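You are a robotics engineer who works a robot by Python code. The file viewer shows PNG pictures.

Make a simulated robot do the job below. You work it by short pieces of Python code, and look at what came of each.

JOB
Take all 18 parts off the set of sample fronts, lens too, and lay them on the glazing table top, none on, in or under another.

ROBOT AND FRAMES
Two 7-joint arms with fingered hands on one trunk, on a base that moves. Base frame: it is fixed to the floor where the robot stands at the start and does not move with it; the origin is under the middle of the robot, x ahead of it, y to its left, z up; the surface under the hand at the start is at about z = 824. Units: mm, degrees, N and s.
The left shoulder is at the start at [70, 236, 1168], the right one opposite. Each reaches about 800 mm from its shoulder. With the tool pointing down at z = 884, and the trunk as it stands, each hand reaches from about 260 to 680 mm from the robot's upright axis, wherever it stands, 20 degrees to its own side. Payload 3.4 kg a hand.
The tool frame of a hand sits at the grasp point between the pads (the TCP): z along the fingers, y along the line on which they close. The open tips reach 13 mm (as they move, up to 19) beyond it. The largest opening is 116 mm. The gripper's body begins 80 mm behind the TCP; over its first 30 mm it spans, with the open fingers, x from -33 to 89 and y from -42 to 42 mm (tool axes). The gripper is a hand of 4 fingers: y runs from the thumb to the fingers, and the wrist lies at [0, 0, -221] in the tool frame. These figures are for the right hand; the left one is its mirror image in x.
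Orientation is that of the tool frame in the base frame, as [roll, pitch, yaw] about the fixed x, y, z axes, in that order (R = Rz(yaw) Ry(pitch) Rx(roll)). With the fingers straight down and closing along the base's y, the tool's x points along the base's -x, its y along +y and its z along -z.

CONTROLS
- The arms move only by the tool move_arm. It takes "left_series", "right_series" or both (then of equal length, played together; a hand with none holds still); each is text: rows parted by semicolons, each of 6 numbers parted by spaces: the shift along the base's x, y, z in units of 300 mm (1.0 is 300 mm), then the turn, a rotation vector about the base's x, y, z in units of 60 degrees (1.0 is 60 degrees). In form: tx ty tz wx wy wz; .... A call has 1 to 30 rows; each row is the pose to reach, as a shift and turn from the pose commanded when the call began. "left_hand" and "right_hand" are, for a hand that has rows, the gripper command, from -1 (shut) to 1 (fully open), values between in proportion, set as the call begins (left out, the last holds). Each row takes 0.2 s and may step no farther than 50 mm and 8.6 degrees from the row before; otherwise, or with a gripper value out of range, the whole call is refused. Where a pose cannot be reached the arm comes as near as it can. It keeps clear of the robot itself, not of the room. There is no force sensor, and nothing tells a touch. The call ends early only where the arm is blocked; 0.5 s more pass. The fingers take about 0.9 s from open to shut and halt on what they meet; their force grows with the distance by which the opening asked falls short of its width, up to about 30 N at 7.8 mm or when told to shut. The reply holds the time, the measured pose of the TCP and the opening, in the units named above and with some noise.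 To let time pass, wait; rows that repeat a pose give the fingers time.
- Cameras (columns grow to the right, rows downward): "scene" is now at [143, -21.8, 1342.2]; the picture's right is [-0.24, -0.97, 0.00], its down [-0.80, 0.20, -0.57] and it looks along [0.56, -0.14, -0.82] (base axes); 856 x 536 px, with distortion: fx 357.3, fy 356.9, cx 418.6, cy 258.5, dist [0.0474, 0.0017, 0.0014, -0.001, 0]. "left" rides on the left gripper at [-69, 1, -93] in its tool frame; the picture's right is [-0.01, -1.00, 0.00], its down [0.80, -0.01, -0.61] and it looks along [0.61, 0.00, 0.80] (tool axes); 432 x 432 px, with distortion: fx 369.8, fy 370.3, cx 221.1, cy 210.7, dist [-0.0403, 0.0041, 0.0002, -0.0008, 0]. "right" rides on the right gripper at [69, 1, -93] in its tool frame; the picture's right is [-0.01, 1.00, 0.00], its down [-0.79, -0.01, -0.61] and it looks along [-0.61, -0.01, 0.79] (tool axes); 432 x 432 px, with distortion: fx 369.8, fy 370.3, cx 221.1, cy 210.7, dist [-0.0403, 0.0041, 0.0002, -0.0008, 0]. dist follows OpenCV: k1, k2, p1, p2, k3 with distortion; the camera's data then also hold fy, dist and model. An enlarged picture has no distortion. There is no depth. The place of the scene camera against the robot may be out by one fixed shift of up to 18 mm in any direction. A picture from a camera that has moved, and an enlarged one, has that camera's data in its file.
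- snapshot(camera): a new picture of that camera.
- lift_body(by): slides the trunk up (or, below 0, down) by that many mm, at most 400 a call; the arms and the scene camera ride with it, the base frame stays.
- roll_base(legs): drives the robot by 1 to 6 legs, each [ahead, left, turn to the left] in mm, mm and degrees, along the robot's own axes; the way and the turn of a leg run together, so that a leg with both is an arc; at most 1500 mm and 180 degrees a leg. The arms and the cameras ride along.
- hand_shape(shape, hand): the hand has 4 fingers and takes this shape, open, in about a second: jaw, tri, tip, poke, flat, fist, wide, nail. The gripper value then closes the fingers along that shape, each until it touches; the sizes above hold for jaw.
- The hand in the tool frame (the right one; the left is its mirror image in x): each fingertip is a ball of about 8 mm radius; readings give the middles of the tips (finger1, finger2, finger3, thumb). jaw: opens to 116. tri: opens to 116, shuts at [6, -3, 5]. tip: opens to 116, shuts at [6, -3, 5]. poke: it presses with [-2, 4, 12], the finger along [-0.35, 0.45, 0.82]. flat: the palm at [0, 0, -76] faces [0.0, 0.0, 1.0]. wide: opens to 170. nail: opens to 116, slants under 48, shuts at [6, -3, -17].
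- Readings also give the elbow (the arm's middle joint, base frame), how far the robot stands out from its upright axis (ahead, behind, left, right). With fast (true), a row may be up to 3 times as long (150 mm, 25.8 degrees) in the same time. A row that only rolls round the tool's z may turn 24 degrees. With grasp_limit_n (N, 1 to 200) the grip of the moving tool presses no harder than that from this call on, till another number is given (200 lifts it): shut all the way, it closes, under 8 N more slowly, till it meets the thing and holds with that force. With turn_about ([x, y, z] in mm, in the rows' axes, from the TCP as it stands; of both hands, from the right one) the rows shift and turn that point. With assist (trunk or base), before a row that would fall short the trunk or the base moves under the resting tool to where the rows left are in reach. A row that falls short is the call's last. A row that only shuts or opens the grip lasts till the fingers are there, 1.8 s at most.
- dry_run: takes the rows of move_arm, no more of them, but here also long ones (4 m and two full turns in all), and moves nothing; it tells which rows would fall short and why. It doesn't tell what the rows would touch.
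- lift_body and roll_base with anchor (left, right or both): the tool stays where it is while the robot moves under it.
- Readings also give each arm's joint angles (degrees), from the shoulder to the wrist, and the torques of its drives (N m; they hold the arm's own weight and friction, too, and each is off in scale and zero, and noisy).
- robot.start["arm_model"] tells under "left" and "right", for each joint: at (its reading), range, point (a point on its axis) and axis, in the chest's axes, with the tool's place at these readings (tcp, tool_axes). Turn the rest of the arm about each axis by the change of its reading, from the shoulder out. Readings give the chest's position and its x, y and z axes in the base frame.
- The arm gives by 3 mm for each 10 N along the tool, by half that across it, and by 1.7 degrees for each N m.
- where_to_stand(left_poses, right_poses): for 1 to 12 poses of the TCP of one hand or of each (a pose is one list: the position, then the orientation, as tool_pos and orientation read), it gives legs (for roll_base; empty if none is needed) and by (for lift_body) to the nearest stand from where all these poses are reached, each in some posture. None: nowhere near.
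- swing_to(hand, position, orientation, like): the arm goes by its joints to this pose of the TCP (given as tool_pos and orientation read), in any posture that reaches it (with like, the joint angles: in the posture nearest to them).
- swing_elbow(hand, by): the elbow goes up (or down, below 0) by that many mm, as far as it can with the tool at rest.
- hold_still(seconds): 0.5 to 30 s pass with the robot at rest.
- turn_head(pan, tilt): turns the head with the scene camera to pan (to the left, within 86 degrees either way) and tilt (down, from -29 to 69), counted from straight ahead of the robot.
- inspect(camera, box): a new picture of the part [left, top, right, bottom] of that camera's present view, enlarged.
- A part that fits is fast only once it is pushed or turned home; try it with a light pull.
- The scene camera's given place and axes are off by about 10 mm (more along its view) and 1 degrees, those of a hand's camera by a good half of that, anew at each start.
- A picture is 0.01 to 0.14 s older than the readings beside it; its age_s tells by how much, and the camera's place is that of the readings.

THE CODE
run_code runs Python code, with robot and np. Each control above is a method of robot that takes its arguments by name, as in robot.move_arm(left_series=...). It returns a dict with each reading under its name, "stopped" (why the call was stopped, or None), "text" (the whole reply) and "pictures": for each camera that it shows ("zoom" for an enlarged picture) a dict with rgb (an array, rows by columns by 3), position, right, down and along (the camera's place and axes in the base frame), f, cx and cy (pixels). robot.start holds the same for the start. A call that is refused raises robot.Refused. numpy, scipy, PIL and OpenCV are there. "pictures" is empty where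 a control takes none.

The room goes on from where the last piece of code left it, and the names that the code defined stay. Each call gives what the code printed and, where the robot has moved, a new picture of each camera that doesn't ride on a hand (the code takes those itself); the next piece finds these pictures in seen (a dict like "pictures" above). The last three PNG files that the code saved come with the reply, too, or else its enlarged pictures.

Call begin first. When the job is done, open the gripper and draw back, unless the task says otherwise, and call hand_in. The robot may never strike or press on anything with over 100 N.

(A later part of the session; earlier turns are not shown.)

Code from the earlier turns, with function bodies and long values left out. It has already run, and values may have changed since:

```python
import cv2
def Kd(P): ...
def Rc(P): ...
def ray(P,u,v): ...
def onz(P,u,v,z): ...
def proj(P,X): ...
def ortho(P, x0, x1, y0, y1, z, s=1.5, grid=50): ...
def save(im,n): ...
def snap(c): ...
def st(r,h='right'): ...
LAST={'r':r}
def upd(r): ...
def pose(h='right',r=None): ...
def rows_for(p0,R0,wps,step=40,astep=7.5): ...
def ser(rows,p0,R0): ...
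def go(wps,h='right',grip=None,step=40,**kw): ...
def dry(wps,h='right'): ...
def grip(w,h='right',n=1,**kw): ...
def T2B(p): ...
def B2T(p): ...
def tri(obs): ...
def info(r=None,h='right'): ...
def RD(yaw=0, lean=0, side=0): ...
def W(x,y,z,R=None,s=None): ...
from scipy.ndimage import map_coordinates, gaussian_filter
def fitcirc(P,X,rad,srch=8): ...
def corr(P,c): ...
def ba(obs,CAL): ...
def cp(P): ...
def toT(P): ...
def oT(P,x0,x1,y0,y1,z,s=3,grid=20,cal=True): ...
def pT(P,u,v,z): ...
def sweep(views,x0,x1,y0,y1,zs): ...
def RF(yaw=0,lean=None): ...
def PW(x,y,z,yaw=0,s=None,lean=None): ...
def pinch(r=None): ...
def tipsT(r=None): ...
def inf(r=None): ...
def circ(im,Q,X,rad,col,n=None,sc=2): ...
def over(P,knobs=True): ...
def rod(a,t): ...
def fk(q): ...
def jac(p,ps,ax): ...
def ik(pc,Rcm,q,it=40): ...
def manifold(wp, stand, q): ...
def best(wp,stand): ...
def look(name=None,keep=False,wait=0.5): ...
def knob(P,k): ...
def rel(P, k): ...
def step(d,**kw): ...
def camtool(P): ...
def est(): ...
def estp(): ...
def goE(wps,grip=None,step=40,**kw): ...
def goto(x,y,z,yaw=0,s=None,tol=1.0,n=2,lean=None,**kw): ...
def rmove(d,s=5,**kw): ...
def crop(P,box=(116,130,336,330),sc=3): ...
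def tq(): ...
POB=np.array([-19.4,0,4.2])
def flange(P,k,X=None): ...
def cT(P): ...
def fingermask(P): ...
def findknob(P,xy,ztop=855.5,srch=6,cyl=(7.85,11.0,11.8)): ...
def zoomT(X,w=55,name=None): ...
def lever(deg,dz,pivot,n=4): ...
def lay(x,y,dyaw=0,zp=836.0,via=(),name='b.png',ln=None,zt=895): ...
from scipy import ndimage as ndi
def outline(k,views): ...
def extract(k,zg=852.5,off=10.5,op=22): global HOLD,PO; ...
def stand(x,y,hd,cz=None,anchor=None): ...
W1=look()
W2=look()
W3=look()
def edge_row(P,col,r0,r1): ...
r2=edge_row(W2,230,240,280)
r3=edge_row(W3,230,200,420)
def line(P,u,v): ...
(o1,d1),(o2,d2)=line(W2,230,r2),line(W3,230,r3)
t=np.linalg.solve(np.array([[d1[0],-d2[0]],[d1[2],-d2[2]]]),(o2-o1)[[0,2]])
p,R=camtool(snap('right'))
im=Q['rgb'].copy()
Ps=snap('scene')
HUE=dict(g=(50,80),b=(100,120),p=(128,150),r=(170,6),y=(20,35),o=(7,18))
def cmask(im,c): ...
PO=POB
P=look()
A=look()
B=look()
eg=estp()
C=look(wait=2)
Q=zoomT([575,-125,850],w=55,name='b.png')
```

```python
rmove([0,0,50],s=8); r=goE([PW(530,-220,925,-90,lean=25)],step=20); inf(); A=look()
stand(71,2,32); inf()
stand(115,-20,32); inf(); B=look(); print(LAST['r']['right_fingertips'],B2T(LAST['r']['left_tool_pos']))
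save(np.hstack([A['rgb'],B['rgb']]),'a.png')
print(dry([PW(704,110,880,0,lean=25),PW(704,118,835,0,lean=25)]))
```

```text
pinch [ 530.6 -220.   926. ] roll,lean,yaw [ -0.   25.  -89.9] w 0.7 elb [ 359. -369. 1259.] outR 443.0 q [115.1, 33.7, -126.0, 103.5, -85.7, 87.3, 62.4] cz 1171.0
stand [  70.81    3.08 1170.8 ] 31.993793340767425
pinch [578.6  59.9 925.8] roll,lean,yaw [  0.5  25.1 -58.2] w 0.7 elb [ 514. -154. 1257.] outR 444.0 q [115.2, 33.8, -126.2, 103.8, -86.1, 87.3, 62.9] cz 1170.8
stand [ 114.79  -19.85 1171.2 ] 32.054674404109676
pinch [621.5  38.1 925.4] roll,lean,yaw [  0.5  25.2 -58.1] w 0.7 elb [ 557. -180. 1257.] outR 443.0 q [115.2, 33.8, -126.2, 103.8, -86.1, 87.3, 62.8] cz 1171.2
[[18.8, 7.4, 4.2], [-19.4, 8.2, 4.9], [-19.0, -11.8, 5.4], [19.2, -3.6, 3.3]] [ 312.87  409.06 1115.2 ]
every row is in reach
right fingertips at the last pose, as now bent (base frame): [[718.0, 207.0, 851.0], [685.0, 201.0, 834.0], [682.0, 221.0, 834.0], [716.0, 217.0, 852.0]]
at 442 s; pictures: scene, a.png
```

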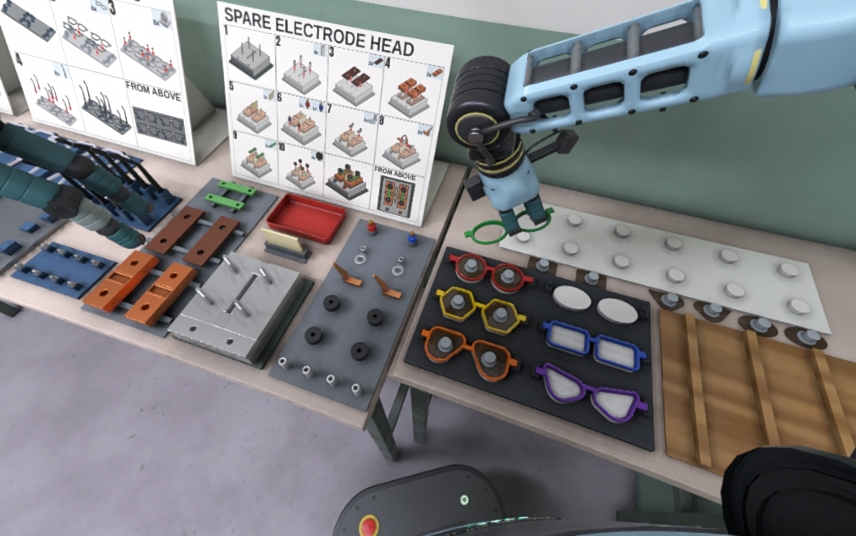

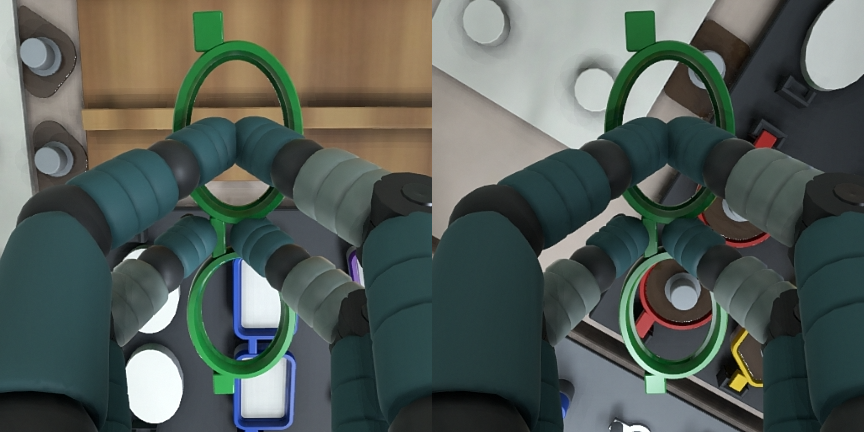

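```python
r=upd(robot.turn_head(pan=-35,tilt=48))
r=goE([PW(690,90,905,0,lean=25)],step=20); inf()
goto(704,119,865,0,lean=25,s=10,n=1); P=look(); e=estp(); inf()
def frame_pose(P,c):
    # tilt of a held front from its two ends
    m=cmask(P['rgb'],c); lab,n=ndi.label(m); sz=ndi.sum(m,lab,range(1,n+1)); m=np.isin(lab,1+np.where(sz>60)[0])
    vs,us=np.nonzero(m); ends=[(us[vs<vs.min()+3].mean(),vs.min()-.5),(us[vs>vs.max()-3].mean(),vs.max()+.5)]
    Q=cT(P); p,R=camtool(P); c0=B2T(p+R.apply(PO)); out=[]
    for u,v in ends:
        d=ray(Q,u,v); d/=np.linalg.norm(d); o=Q['position']-c0; b=d@o; t=-b+np.sqrt(b*b-o@o+71.3**2); out.append(o+t*d)
    return out,ends
print(frame_pose(P,'g'))
save(np.hstack([cv2.resize(P['rgb'],None,fx=2,fy=2),oT(P,600,816,20,200,823.7,4,10)]),'a.png'); Q=zoomT(e+[0,0,20],w=80,name='b.png')
```

```text
pinch [689.2  90.1 905.7] roll,lean,yaw [-0.2 24.8  0.1] w 0.7 elb [ 562. -190. 1239.] outR 458.0 q [110.0, 37.2, -124.4, 99.1, -103.7, 67.3, 7.1] cz 1169.2
pinch [703.6 119.4 864.3] roll,lean,yaw [ 0.5 24.9 -0.5] w 0.7 elb [ 566. -154. 1208.] outR 429.0 q [102.7, 30.2, -123.9, 88.4, -105.0, 63.3, 7.1] cz 1169.2
code58:11: RuntimeWarning: invalid value encountered in sqrt
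  d=ray(Q,u,v); d/=np.linalg.norm(d); o=Q['position']-c0; b=d@o; t=-b+np.sqrt(b*b-o@o+71.3**2); out.append(o+t*d)
([array([nan, nan, nan]), array([-68.16,  -4.25, -20.5 ])], [(np.float64(211.1451612903226), np.float64(8.5)), (np.float64(239.88888888888889), np.float64(370.5))])
at 449 s; pictures: scene, a.png, b.png
```

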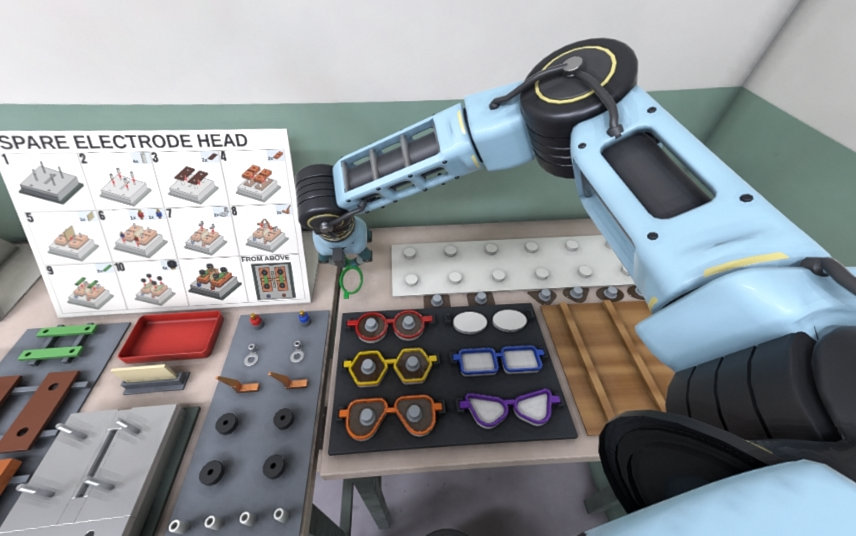

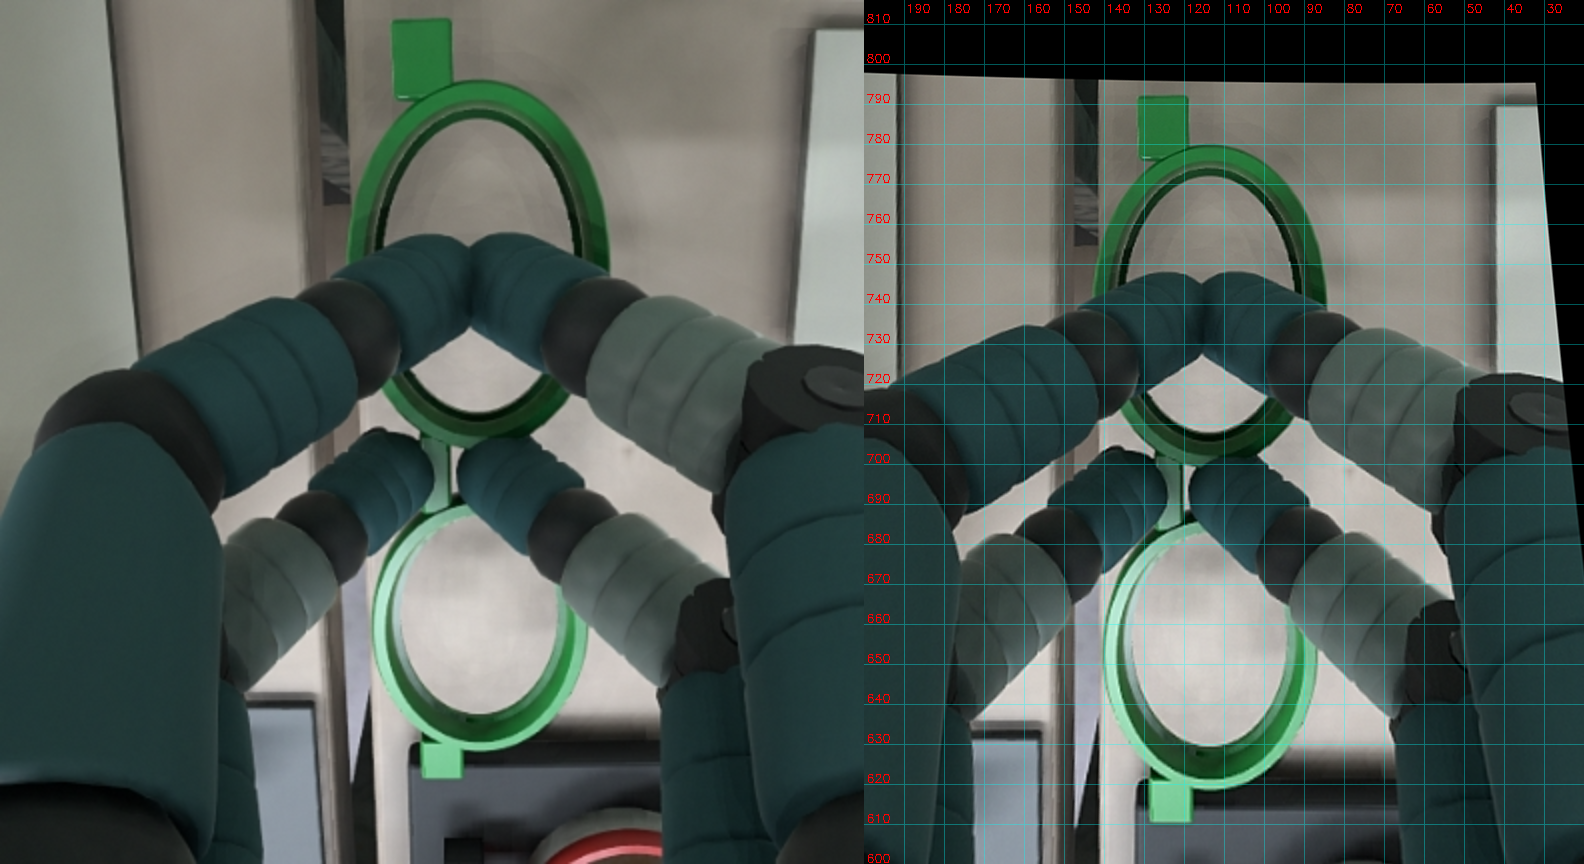

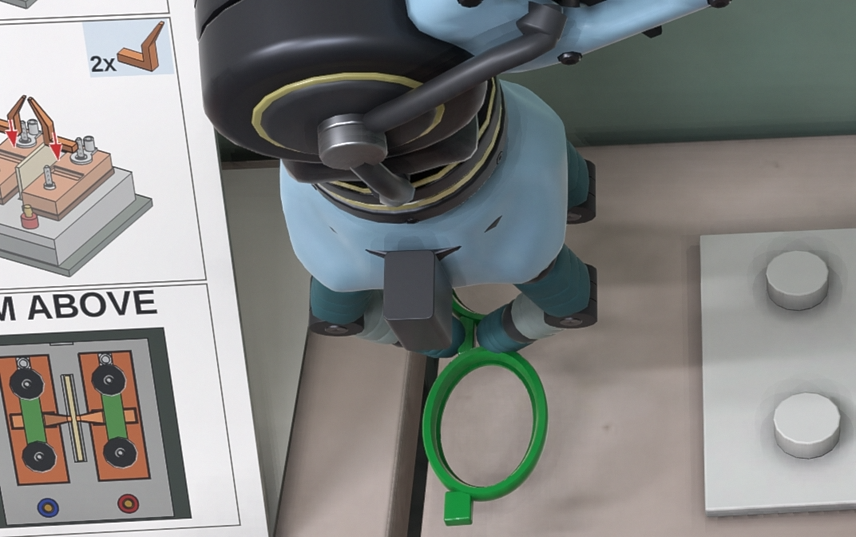

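```python
goto(705,120.5,855,0,lean=16,s=5,n=1); A=look()
goto(705,120.5,840,0,lean=16,s=4,n=1); B=look()
goto(705,120.5,831.5,0,lean=16,s=2,n=0); C=look(); print(estp())
grip(22,n=3); D=look(); print(estp())
rmove([0,0,14],s=3); rmove([0,0,50],s=15); P=look()
save(np.hstack([crop(X_,(126,0,336,420),1.5) for X_ in (A,B,C,D)]),'a.png'); save(oT(P,600,816,20,200,829,4,10),'b.png')
```

```text
[703.49 120.75 832.34]
[703.5  120.75 832.34]
at 461 s; pictures: scene, a.png, b.png
```

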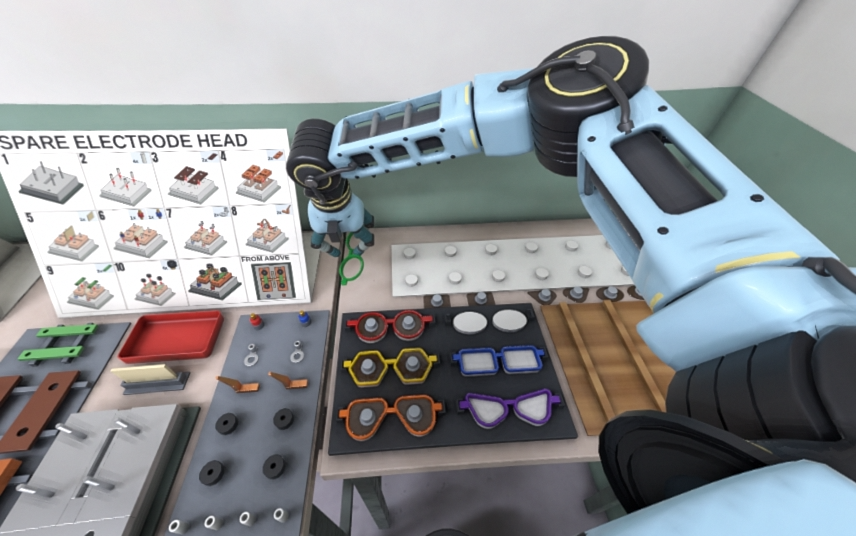

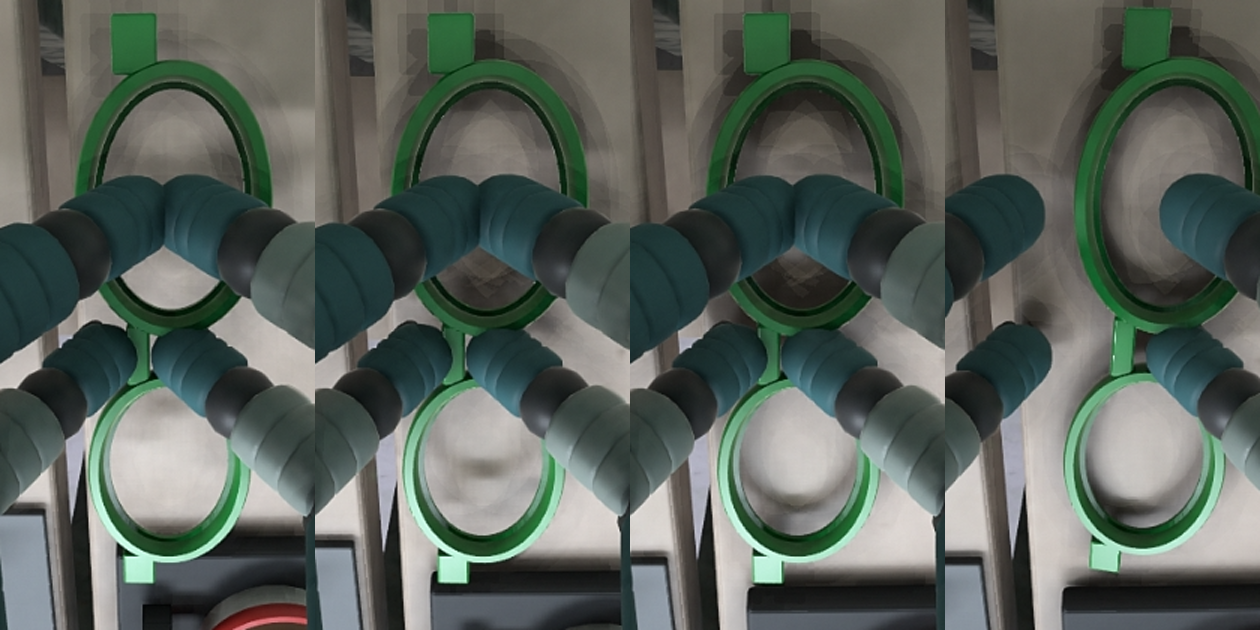

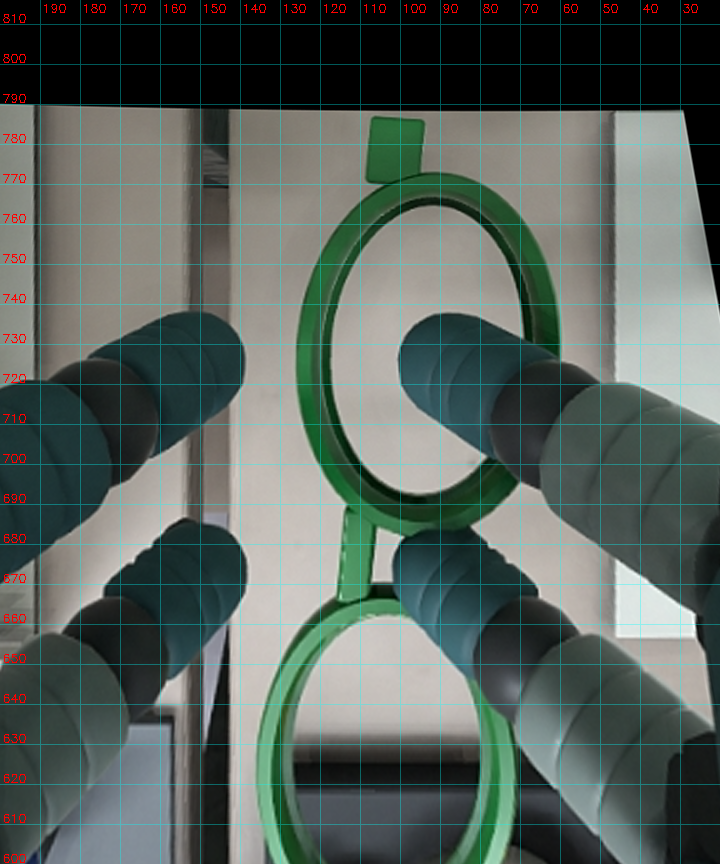

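```python
goto(705,125,850,1.5,lean=16,s=6,n=0); goto(705,125,831.8,1.5,lean=16,s=3,n=0); ims=[look()]; print(estp())
def rock(deg,n=None):
    return lever(deg,0,POB,n or int(abs(deg)/4)+1)
for d in (20,-20,20,-20):
    rock(d); ims.append(look()); print(estp(),LAST['r']['right_fingertips'])
save(np.hstack([crop(X_,(146,0,336,420),1.7) for X_ in ims]),'a.png')
```

```text
[704.66 124.63 831.77]
[705.52 126.66 831.25] [[19.2, 19.1, 4.1], [-18.9, 20.3, 4.9], [-18.5, -20.7, 3.6], [18.7, -18.8, 4.4]]
[704.99 126.04 832.04] [[19.2, 19.1, 4.1], [-18.8, 19.0, 5.5], [-18.5, -20.7, 3.6], [18.7, -18.8, 4.4]]
[705.77 126.15 832.1 ] [[19.2, 19.1, 4.1], [-19.4, 18.7, 4.1], [-18.5, -20.7, 3.6], [18.7, -18.8, 4.4]]
[704.02 125.58 831.2 ] [[19.2, 19.1, 4.1], [-19.4, 18.7, 4.1], [-18.5, -20.7, 3.6], [18.7, -18.8, 4.4]]
at 475 s; pictures: scene, a.png
```

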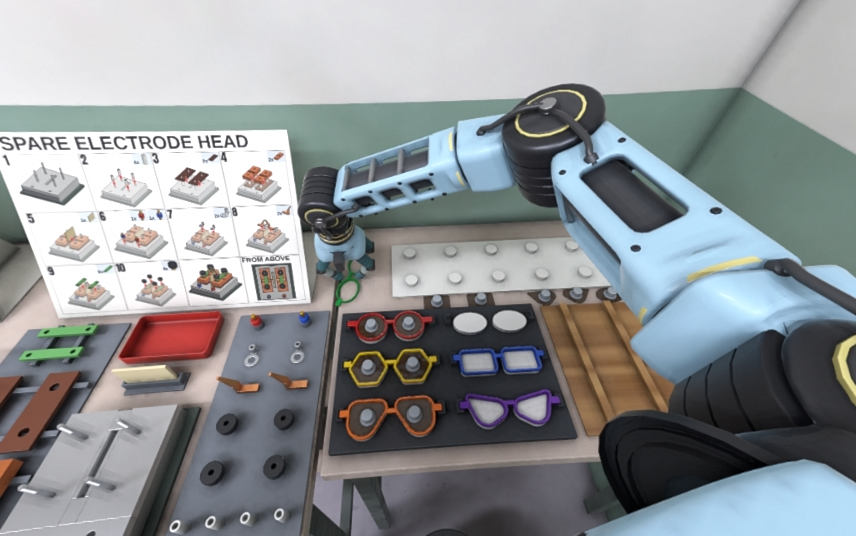

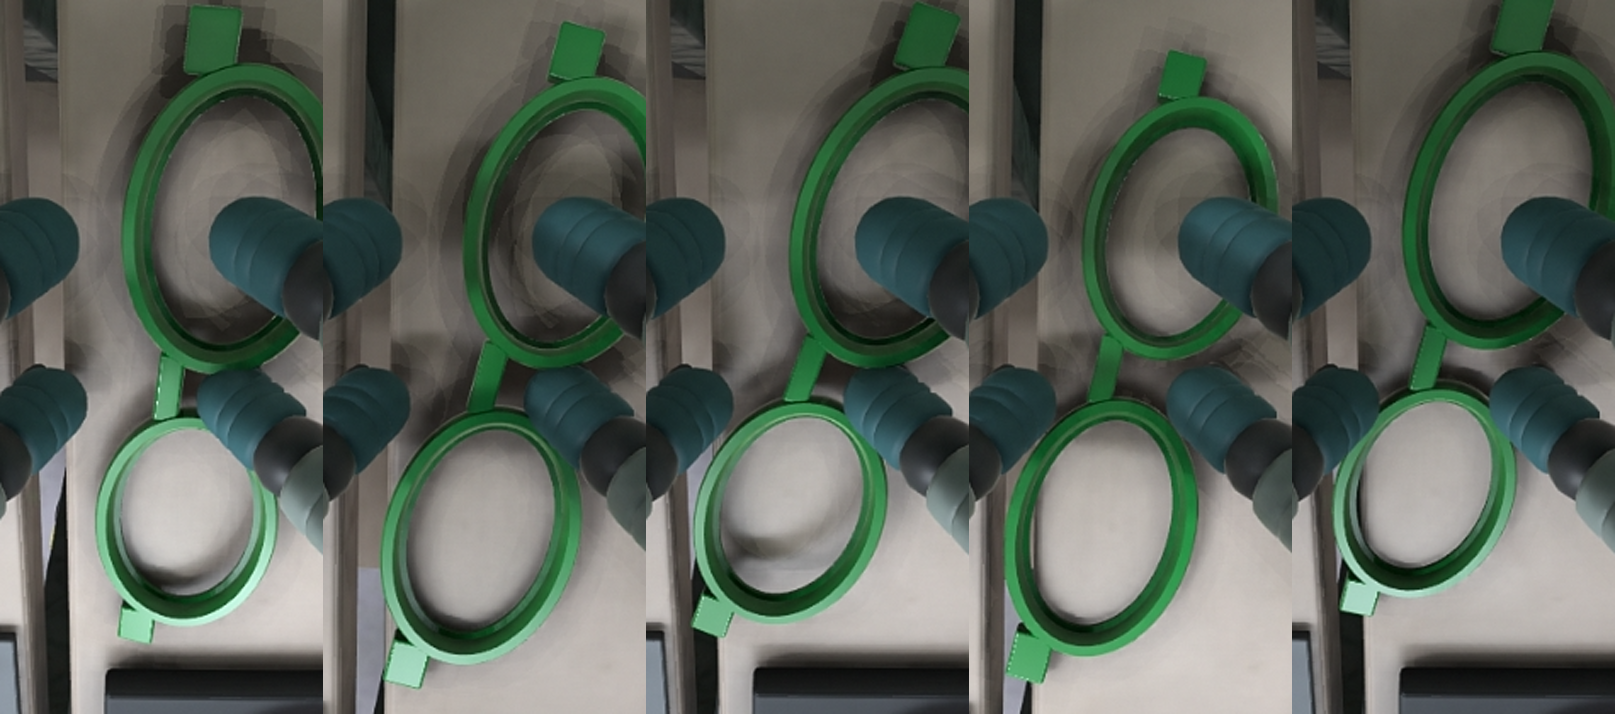

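```python
rmove([0,0,12],s=3); A=look(); rmove([0,0,30],s=10)
r=goE([PW(704,105,900,0,lean=35)],grip=70/58-1); P=look()
save(np.hstack([cv2.resize(A['rgb'],None,fx=2,fy=2),oT(P,600,816,20,200,830,4,10)]),'a.png')
```

```text
at 480 s; pictures: scene, a.png
```

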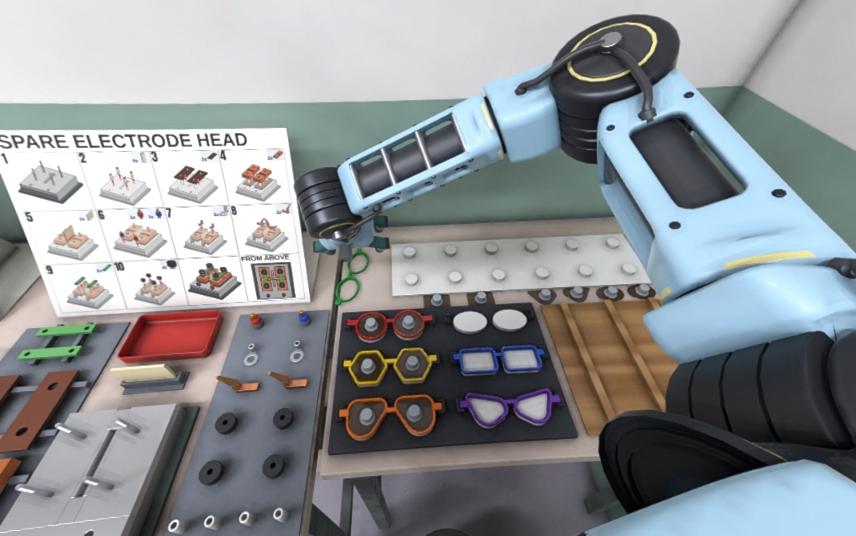

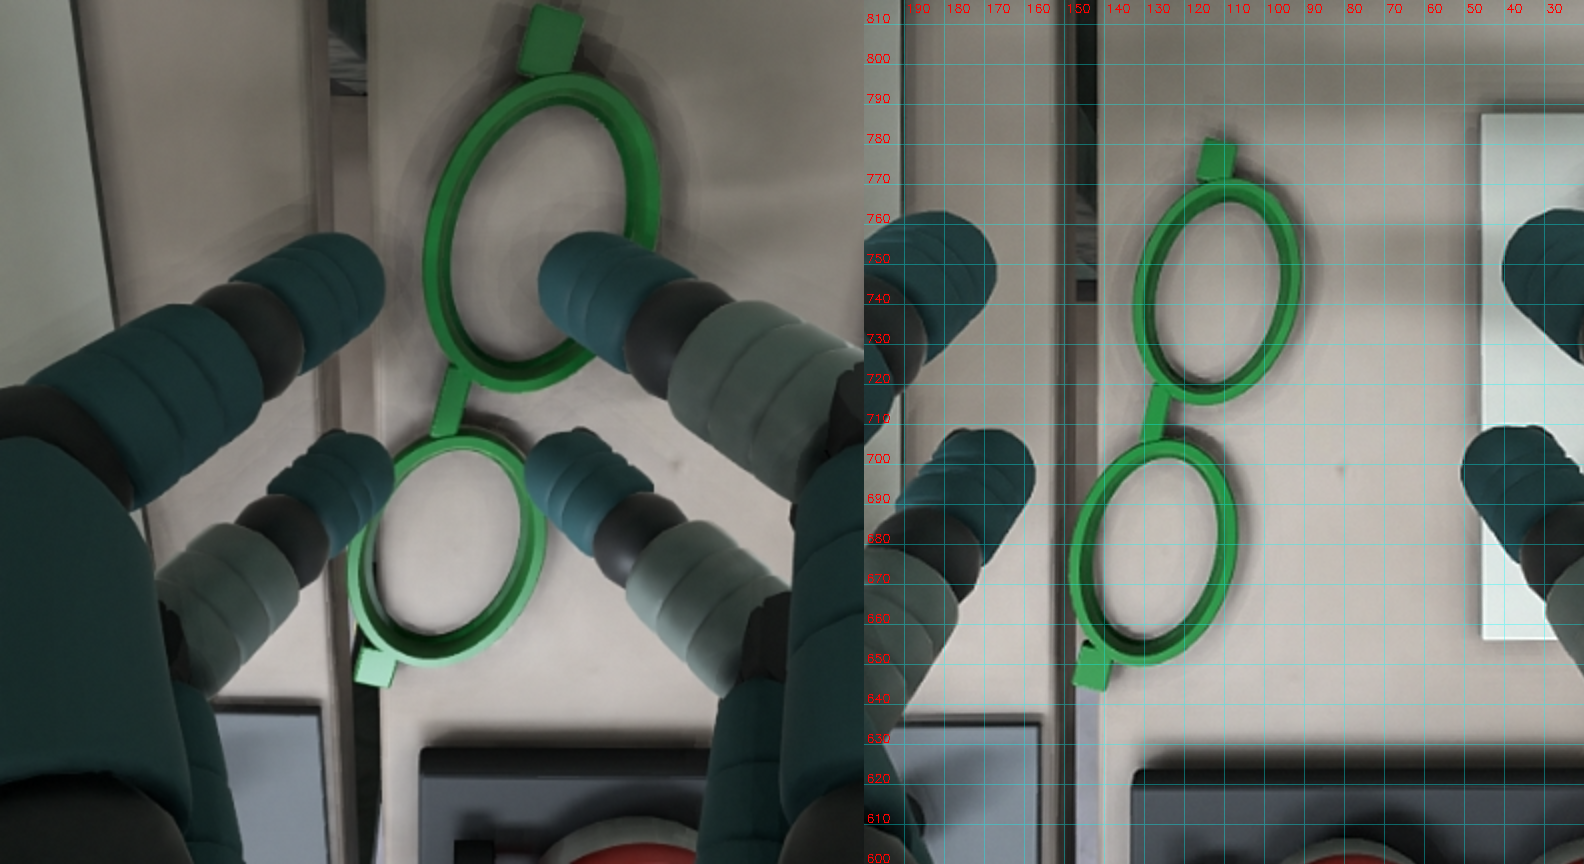

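```python
POC=np.array([-0.3,0,4.4]); PO=POC
r=goE([PW(710.7,110,890,-13.7,lean=0)],grip=45/58-1); inf()
goto(710.7,119,850,-13.7,lean=0,s=10,n=1); A=look()
goto(710.7,119,832.3,-13.7,lean=0,s=3,n=1,tol=1.3); print(estp(),LAST['r']['right_fingertips'])
grip(0,n=3,grasp_limit_n=3); B=look(); print(estp(),LAST['r']['right_fingertips'])
goto(704,118,832.5,0,lean=0,s=2,n=0); C=look(); print(estp(),LAST['r']['right_fingertips'])
save(np.hstack([A['rgb'],B['rgb'],C['rgb']]),'a.png'); save(oT(C,600,816,20,200,830,4,10),'b.png')
```

```text
pinch [709.2 109.6 889.4] roll,lean,yaw [  0.2  -0.1 -13.7] w 44.5 elb [ 571. -155. 1184.] outR 431.0 q [96.3, 31.8, -110.5, 70.1, -78.8, 75.5, -8.3] cz 1169.8
[711.66 118.81 832.64] [[19.7, 29.9, 4.2], [-18.8, 30.4, 5.5], [-17.9, -30.5, 5.4], [19.2, -30.9, 4.7]]
[710.59 119.02 834.4 ] [[18.5, 20.1, 4.0], [-19.1, 22.1, 5.3], [-18.8, -13.6, 5.1], [18.9, -18.3, 3.8]]
[706.   119.35 832.82] [[18.5, 20.1, 4.0], [-19.1, 22.1, 5.3], [-18.8, -13.6, 5.1], [18.9, -18.3, 3.8]]
at 492 s; pictures: scene, a.png, b.png
```

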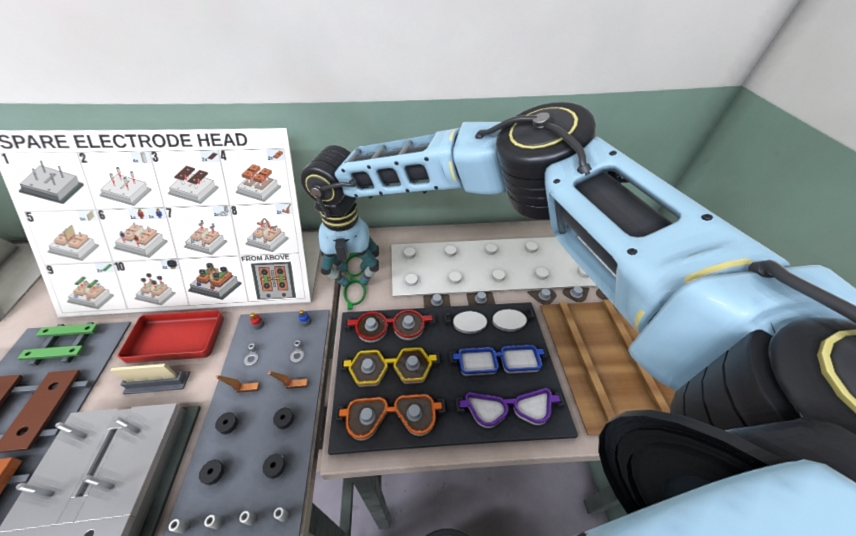

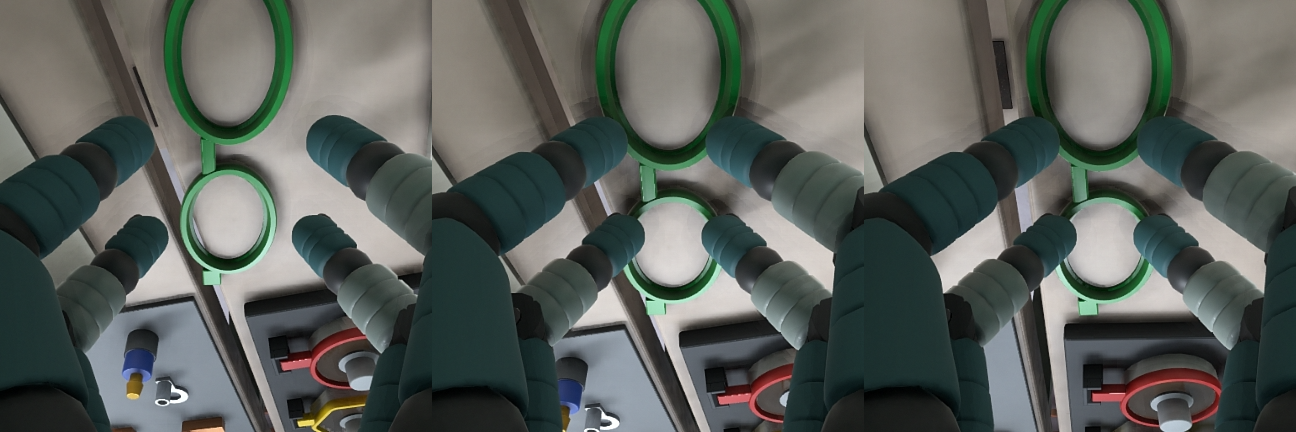

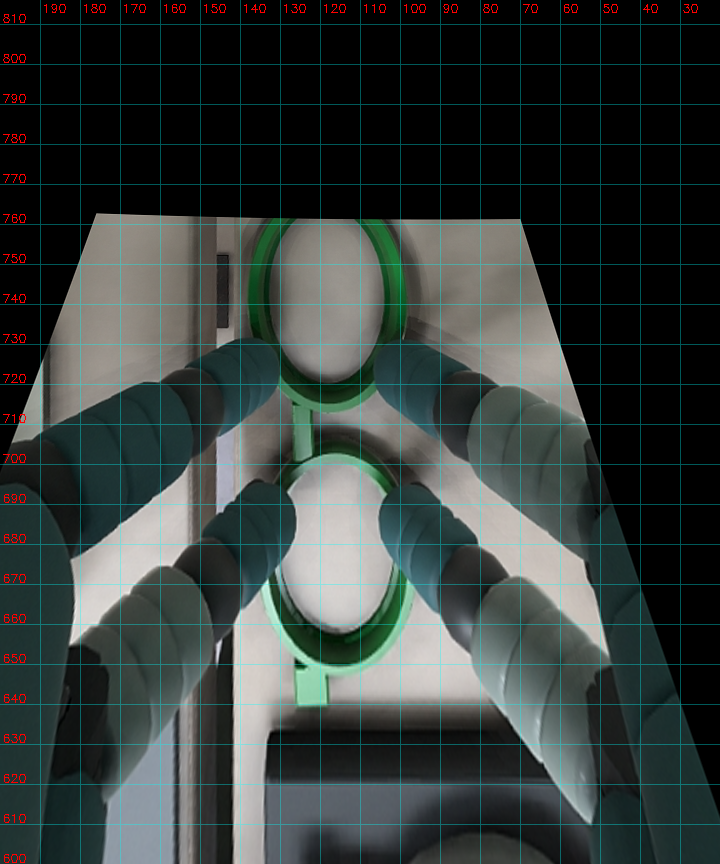

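```python
grip(45,n=3); rmove([0,0,12],s=3); A=look(); rmove([0,0,30],s=10)
PO=POB; r=goE([PW(700,95,900,0,lean=35)],grip=70/58-1); P=look()
save(np.hstack([cv2.resize(A['rgb'],None,fx=2,fy=2),oT(P,600,816,20,200,830,4,10)]),'a.png')
```

```text
at 498 s; pictures: scene, a.png
```

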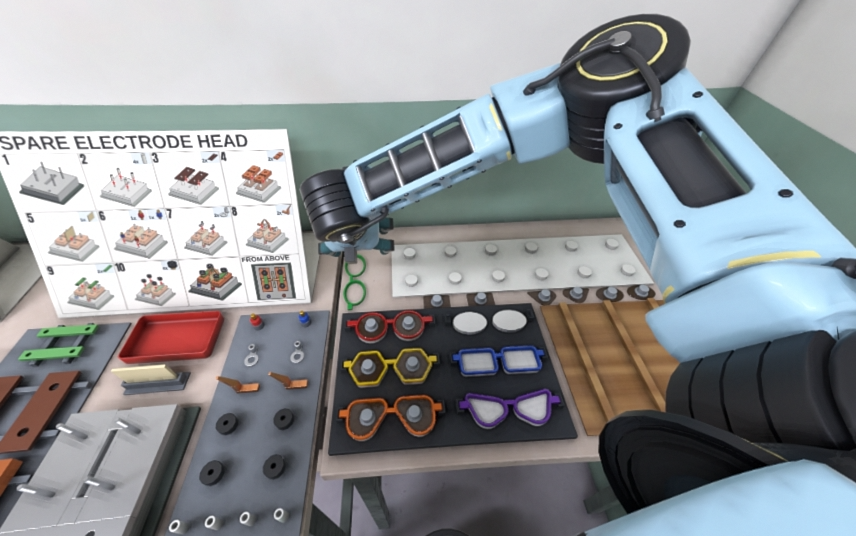

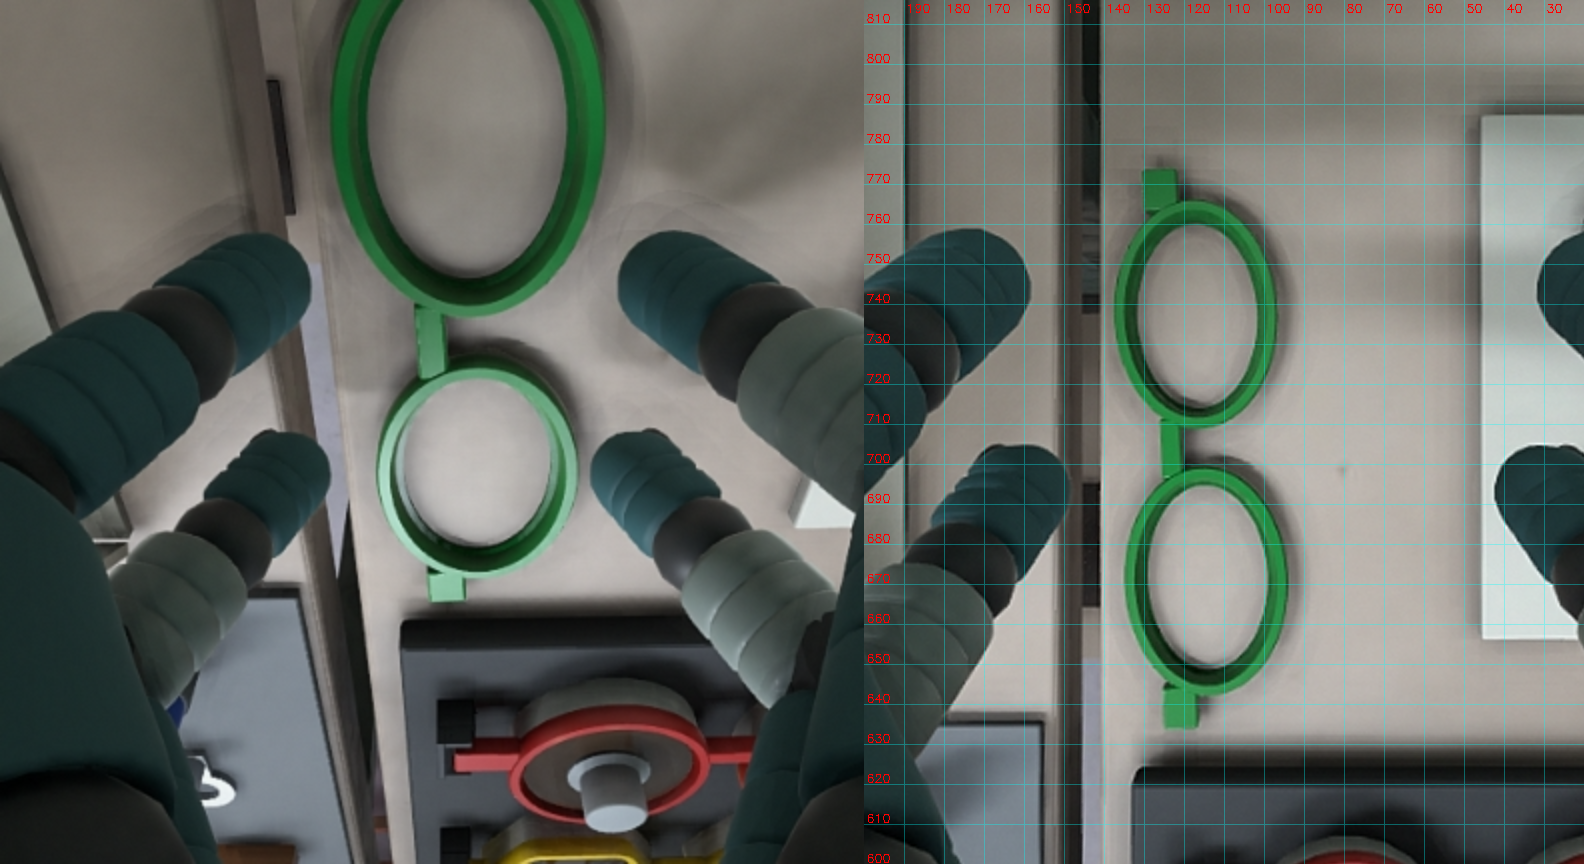

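```python
r=goE([PW(620,70,915,-40,lean=10)],grip=22/58-1); inf()
print(dry([PW(434,78,890,-79.5,lean=2),PW(434,78,852,-79.5,lean=-11)]))
r=goE([PW(520,78,915,-79.5,lean=2)]); inf()
extract('oL',zg=852.8,op=22); inf()
```

```text
pinch [620.   68.9 915.8] roll,lean,yaw [  0.   10.5 -39.7] w 21.5 elb [ 566. -214. 1216.] outR 476.0 q [105.2, 42.9, -113.6, 103.1, -90.3, 81.4, 40.3] cz 1170.9
every row is in reach
right fingertips at the last pose, as now bent (base frame): [[414.0, 93.0, 844.0], [401.0, 128.0, 852.0], [437.0, 140.0, 852.0], [449.0, 105.0, 844.0]]
pinch [519.2  79.7 916.1] roll,lean,yaw [  0.1   1.8 -79.8] w 21.5 elb [ 563. -228. 1216.] outR 483.0 q [106.3, 45.9, -112.3, 121.1, -85.6, 77.1, 94.2] cz 1168.3
oL knob [432.67  80.48] 6.67 [433.39  78.56] 6.0 stored [434.15  78.33] 21.5
grasp [432.38  80.16 852.28] [[18.6, 6.5, 5.1], [-18.5, 13.3, 4.3], [-19.1, -13.3, 4.3], [18.7, -3.3, 4.1]]
lever [433.49  78.91 860.94] [[18.8, 6.5, 4.4], [-18.9, 12.2, 5.0], [-19.1, -13.3, 4.3], [18.7, -3.3, 4.1]]
pinch [432.7  80.1 863.9] roll,lean,yaw [  0.1 -10.7 -79.6] w 0.0 elb [ 566. -238. 1191.] outR 497.0 q [100.6, 48.9, -119.5, 137.8, -106.1, 60.5, 112.7] cz 1166.1
at 513 s; pictures: scene, a.png
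```

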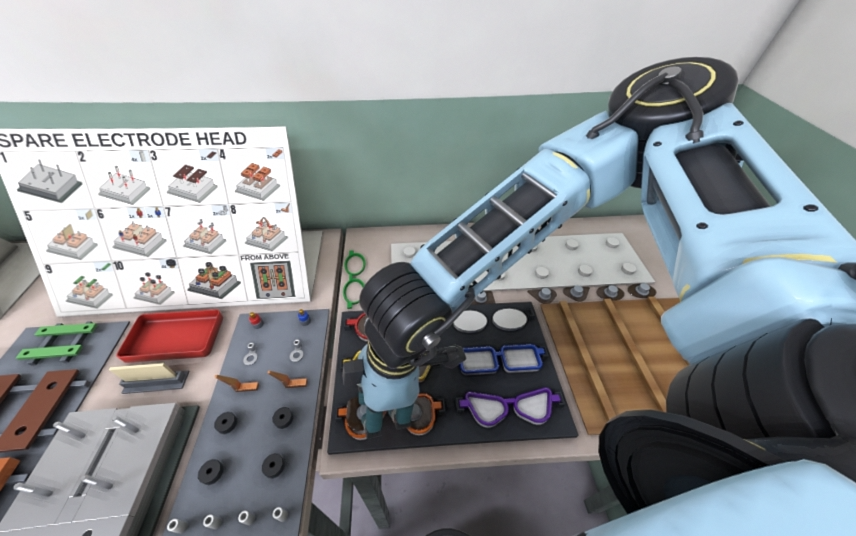

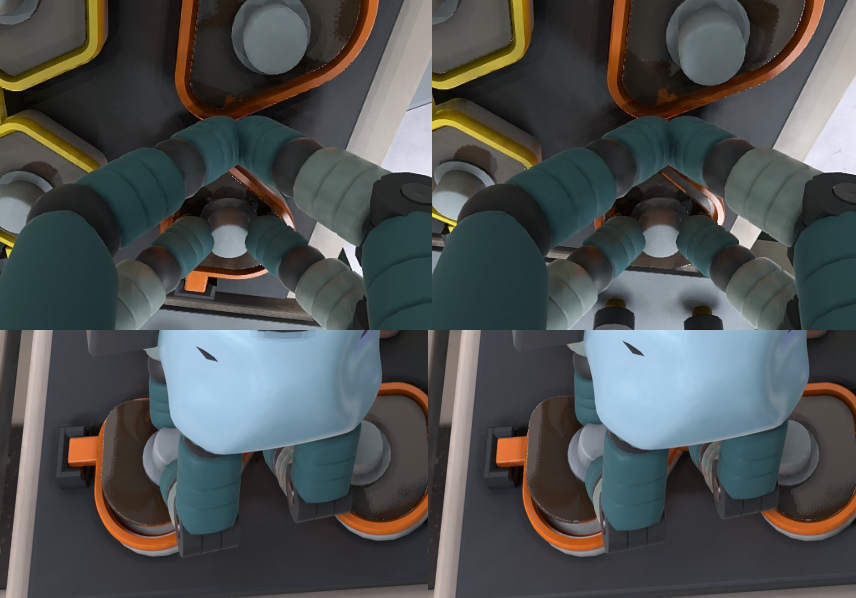

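```python
lay(649.5,69,dyaw=90,ln=4,via=[(540,75,895,-50)])
extract('yL',zg=852.8,op=22); inf()
```

```text
pinch [649.9  68.7 894.7] roll,lean,yaw [-0.2  3.8 10.6] w 0.0 elb [ 569. -213. 1199.] outR 479.0 q [102.2, 43.4, -113.6, 93.3, -85.6, 73.3, -20.5] cz 1165.7
down [649.84  69.78 835.68]
open [649.6   69.84 835.58]
lies at [651.98  69.17] 6.73
yL knob [506.13  81.45] 6.72 [507.64  80.09] 6.05 stored [507.61  79.96] 22.1
grasp [507.38  80.51 852.65] [[19.1, 5.3, 4.0], [-18.8, 12.8, 4.0], [-19.2, -11.1, 3.9], [19.7, -5.2, 3.0]]
lever [507.01  80.27 861.63] [[19.1, 5.6, 3.2], [-18.9, 12.4, 4.6], [-18.7, -13.2, 5.1], [19.7, -5.2, 3.0]]
pinch [506.5  79.7 865.7] roll,lean,yaw [  0.2 -10.8 -79.9] w 2.9 elb [ 560. -267. 1185.] outR 514.0 q [100.8, 54.6, -118.1, 127.3, -98.1, 60.1, 94.8] cz 1165.4
at 540 s; pictures: scene, b.png, a.png
```

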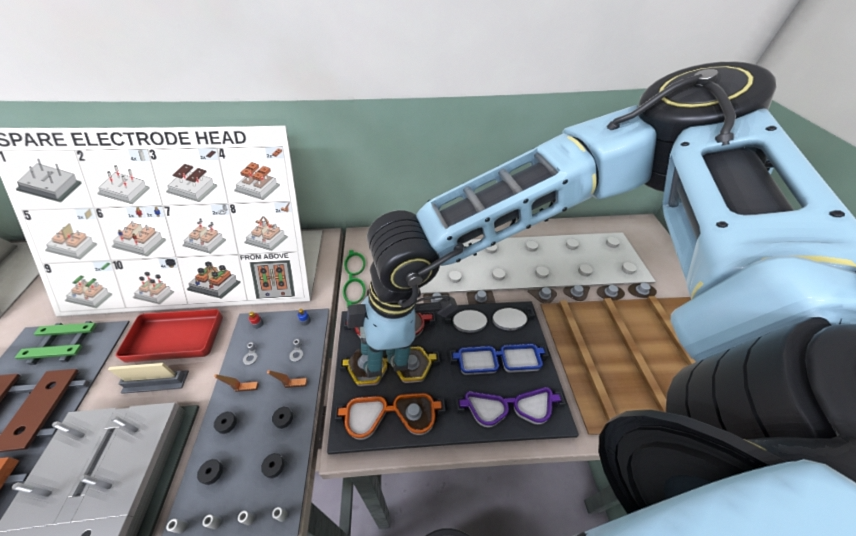

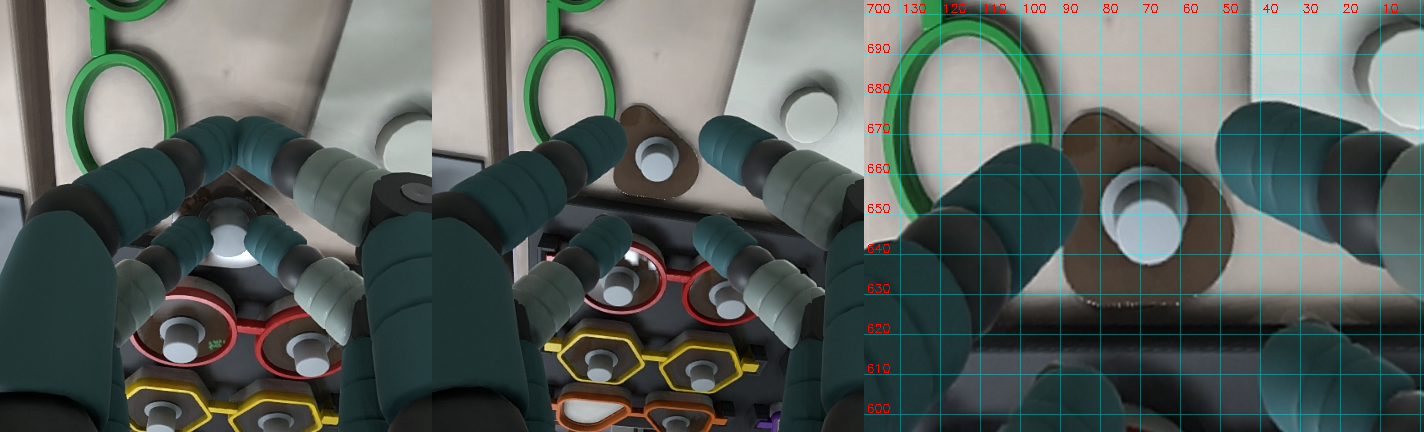

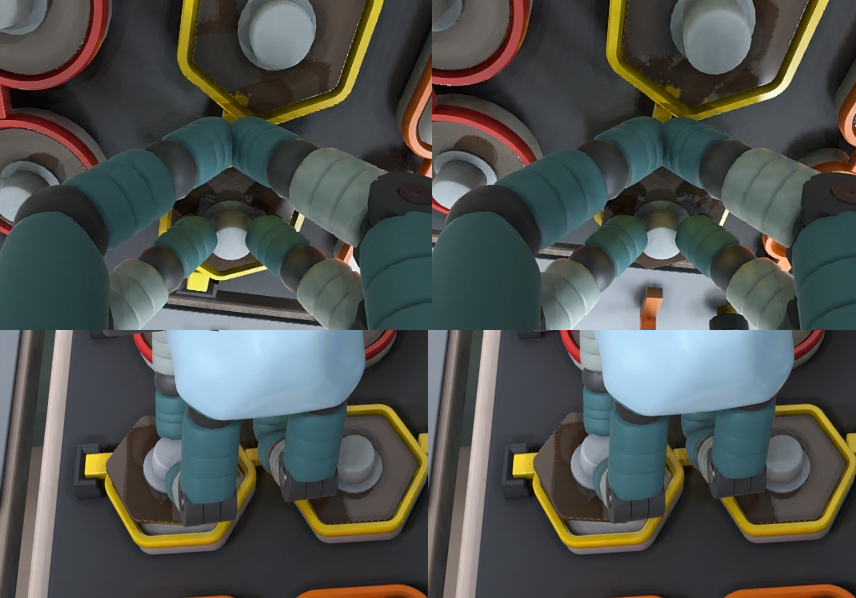

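```python
lay(706.5,69,dyaw=-30)
extract('rL',zg=852.8,op=22); inf()
```

```text
pinch [707.4  69.  896. ] roll,lean,yaw [   0.     2.2 -109.2] w 2.9 elb [ 571. -209. 1199.] outR 473.0 q [100.8, 41.8, -114.2, 81.8, -79.4, 76.7, 88.1] cz 1169.7
down [707.17  68.79 836.75]
open [707.06  68.71 836.63]
lies at [706.01  71.15] 6.39
rL knob [581.12  78.62] 6.95 [581.41  78.15] 5.63 stored [581.08  77.03] 22.6
grasp [582.36  77.69 851.55] [[18.5, 4.1, 4.1], [-19.3, 13.9, 3.7], [-18.9, -12.3, 4.1], [18.7, -6.5, 3.4]]
lever [582.8   77.61 859.99] [[19.4, 4.4, 3.0], [-19.3, 13.9, 3.7], [-18.9, -12.3, 4.1], [18.7, -6.5, 3.4]]
pinch [582.4  77.8 863.5] roll,lean,yaw [  0.2 -10.8 -79.7] w 5.4 elb [ 556. -272. 1181.] outR 520.0 q [100.8, 55.6, -117.2, 113.9, -89.7, 60.0, 78.0] cz 1162.2
at 567 s; pictures: scene, b.png, a.png
```

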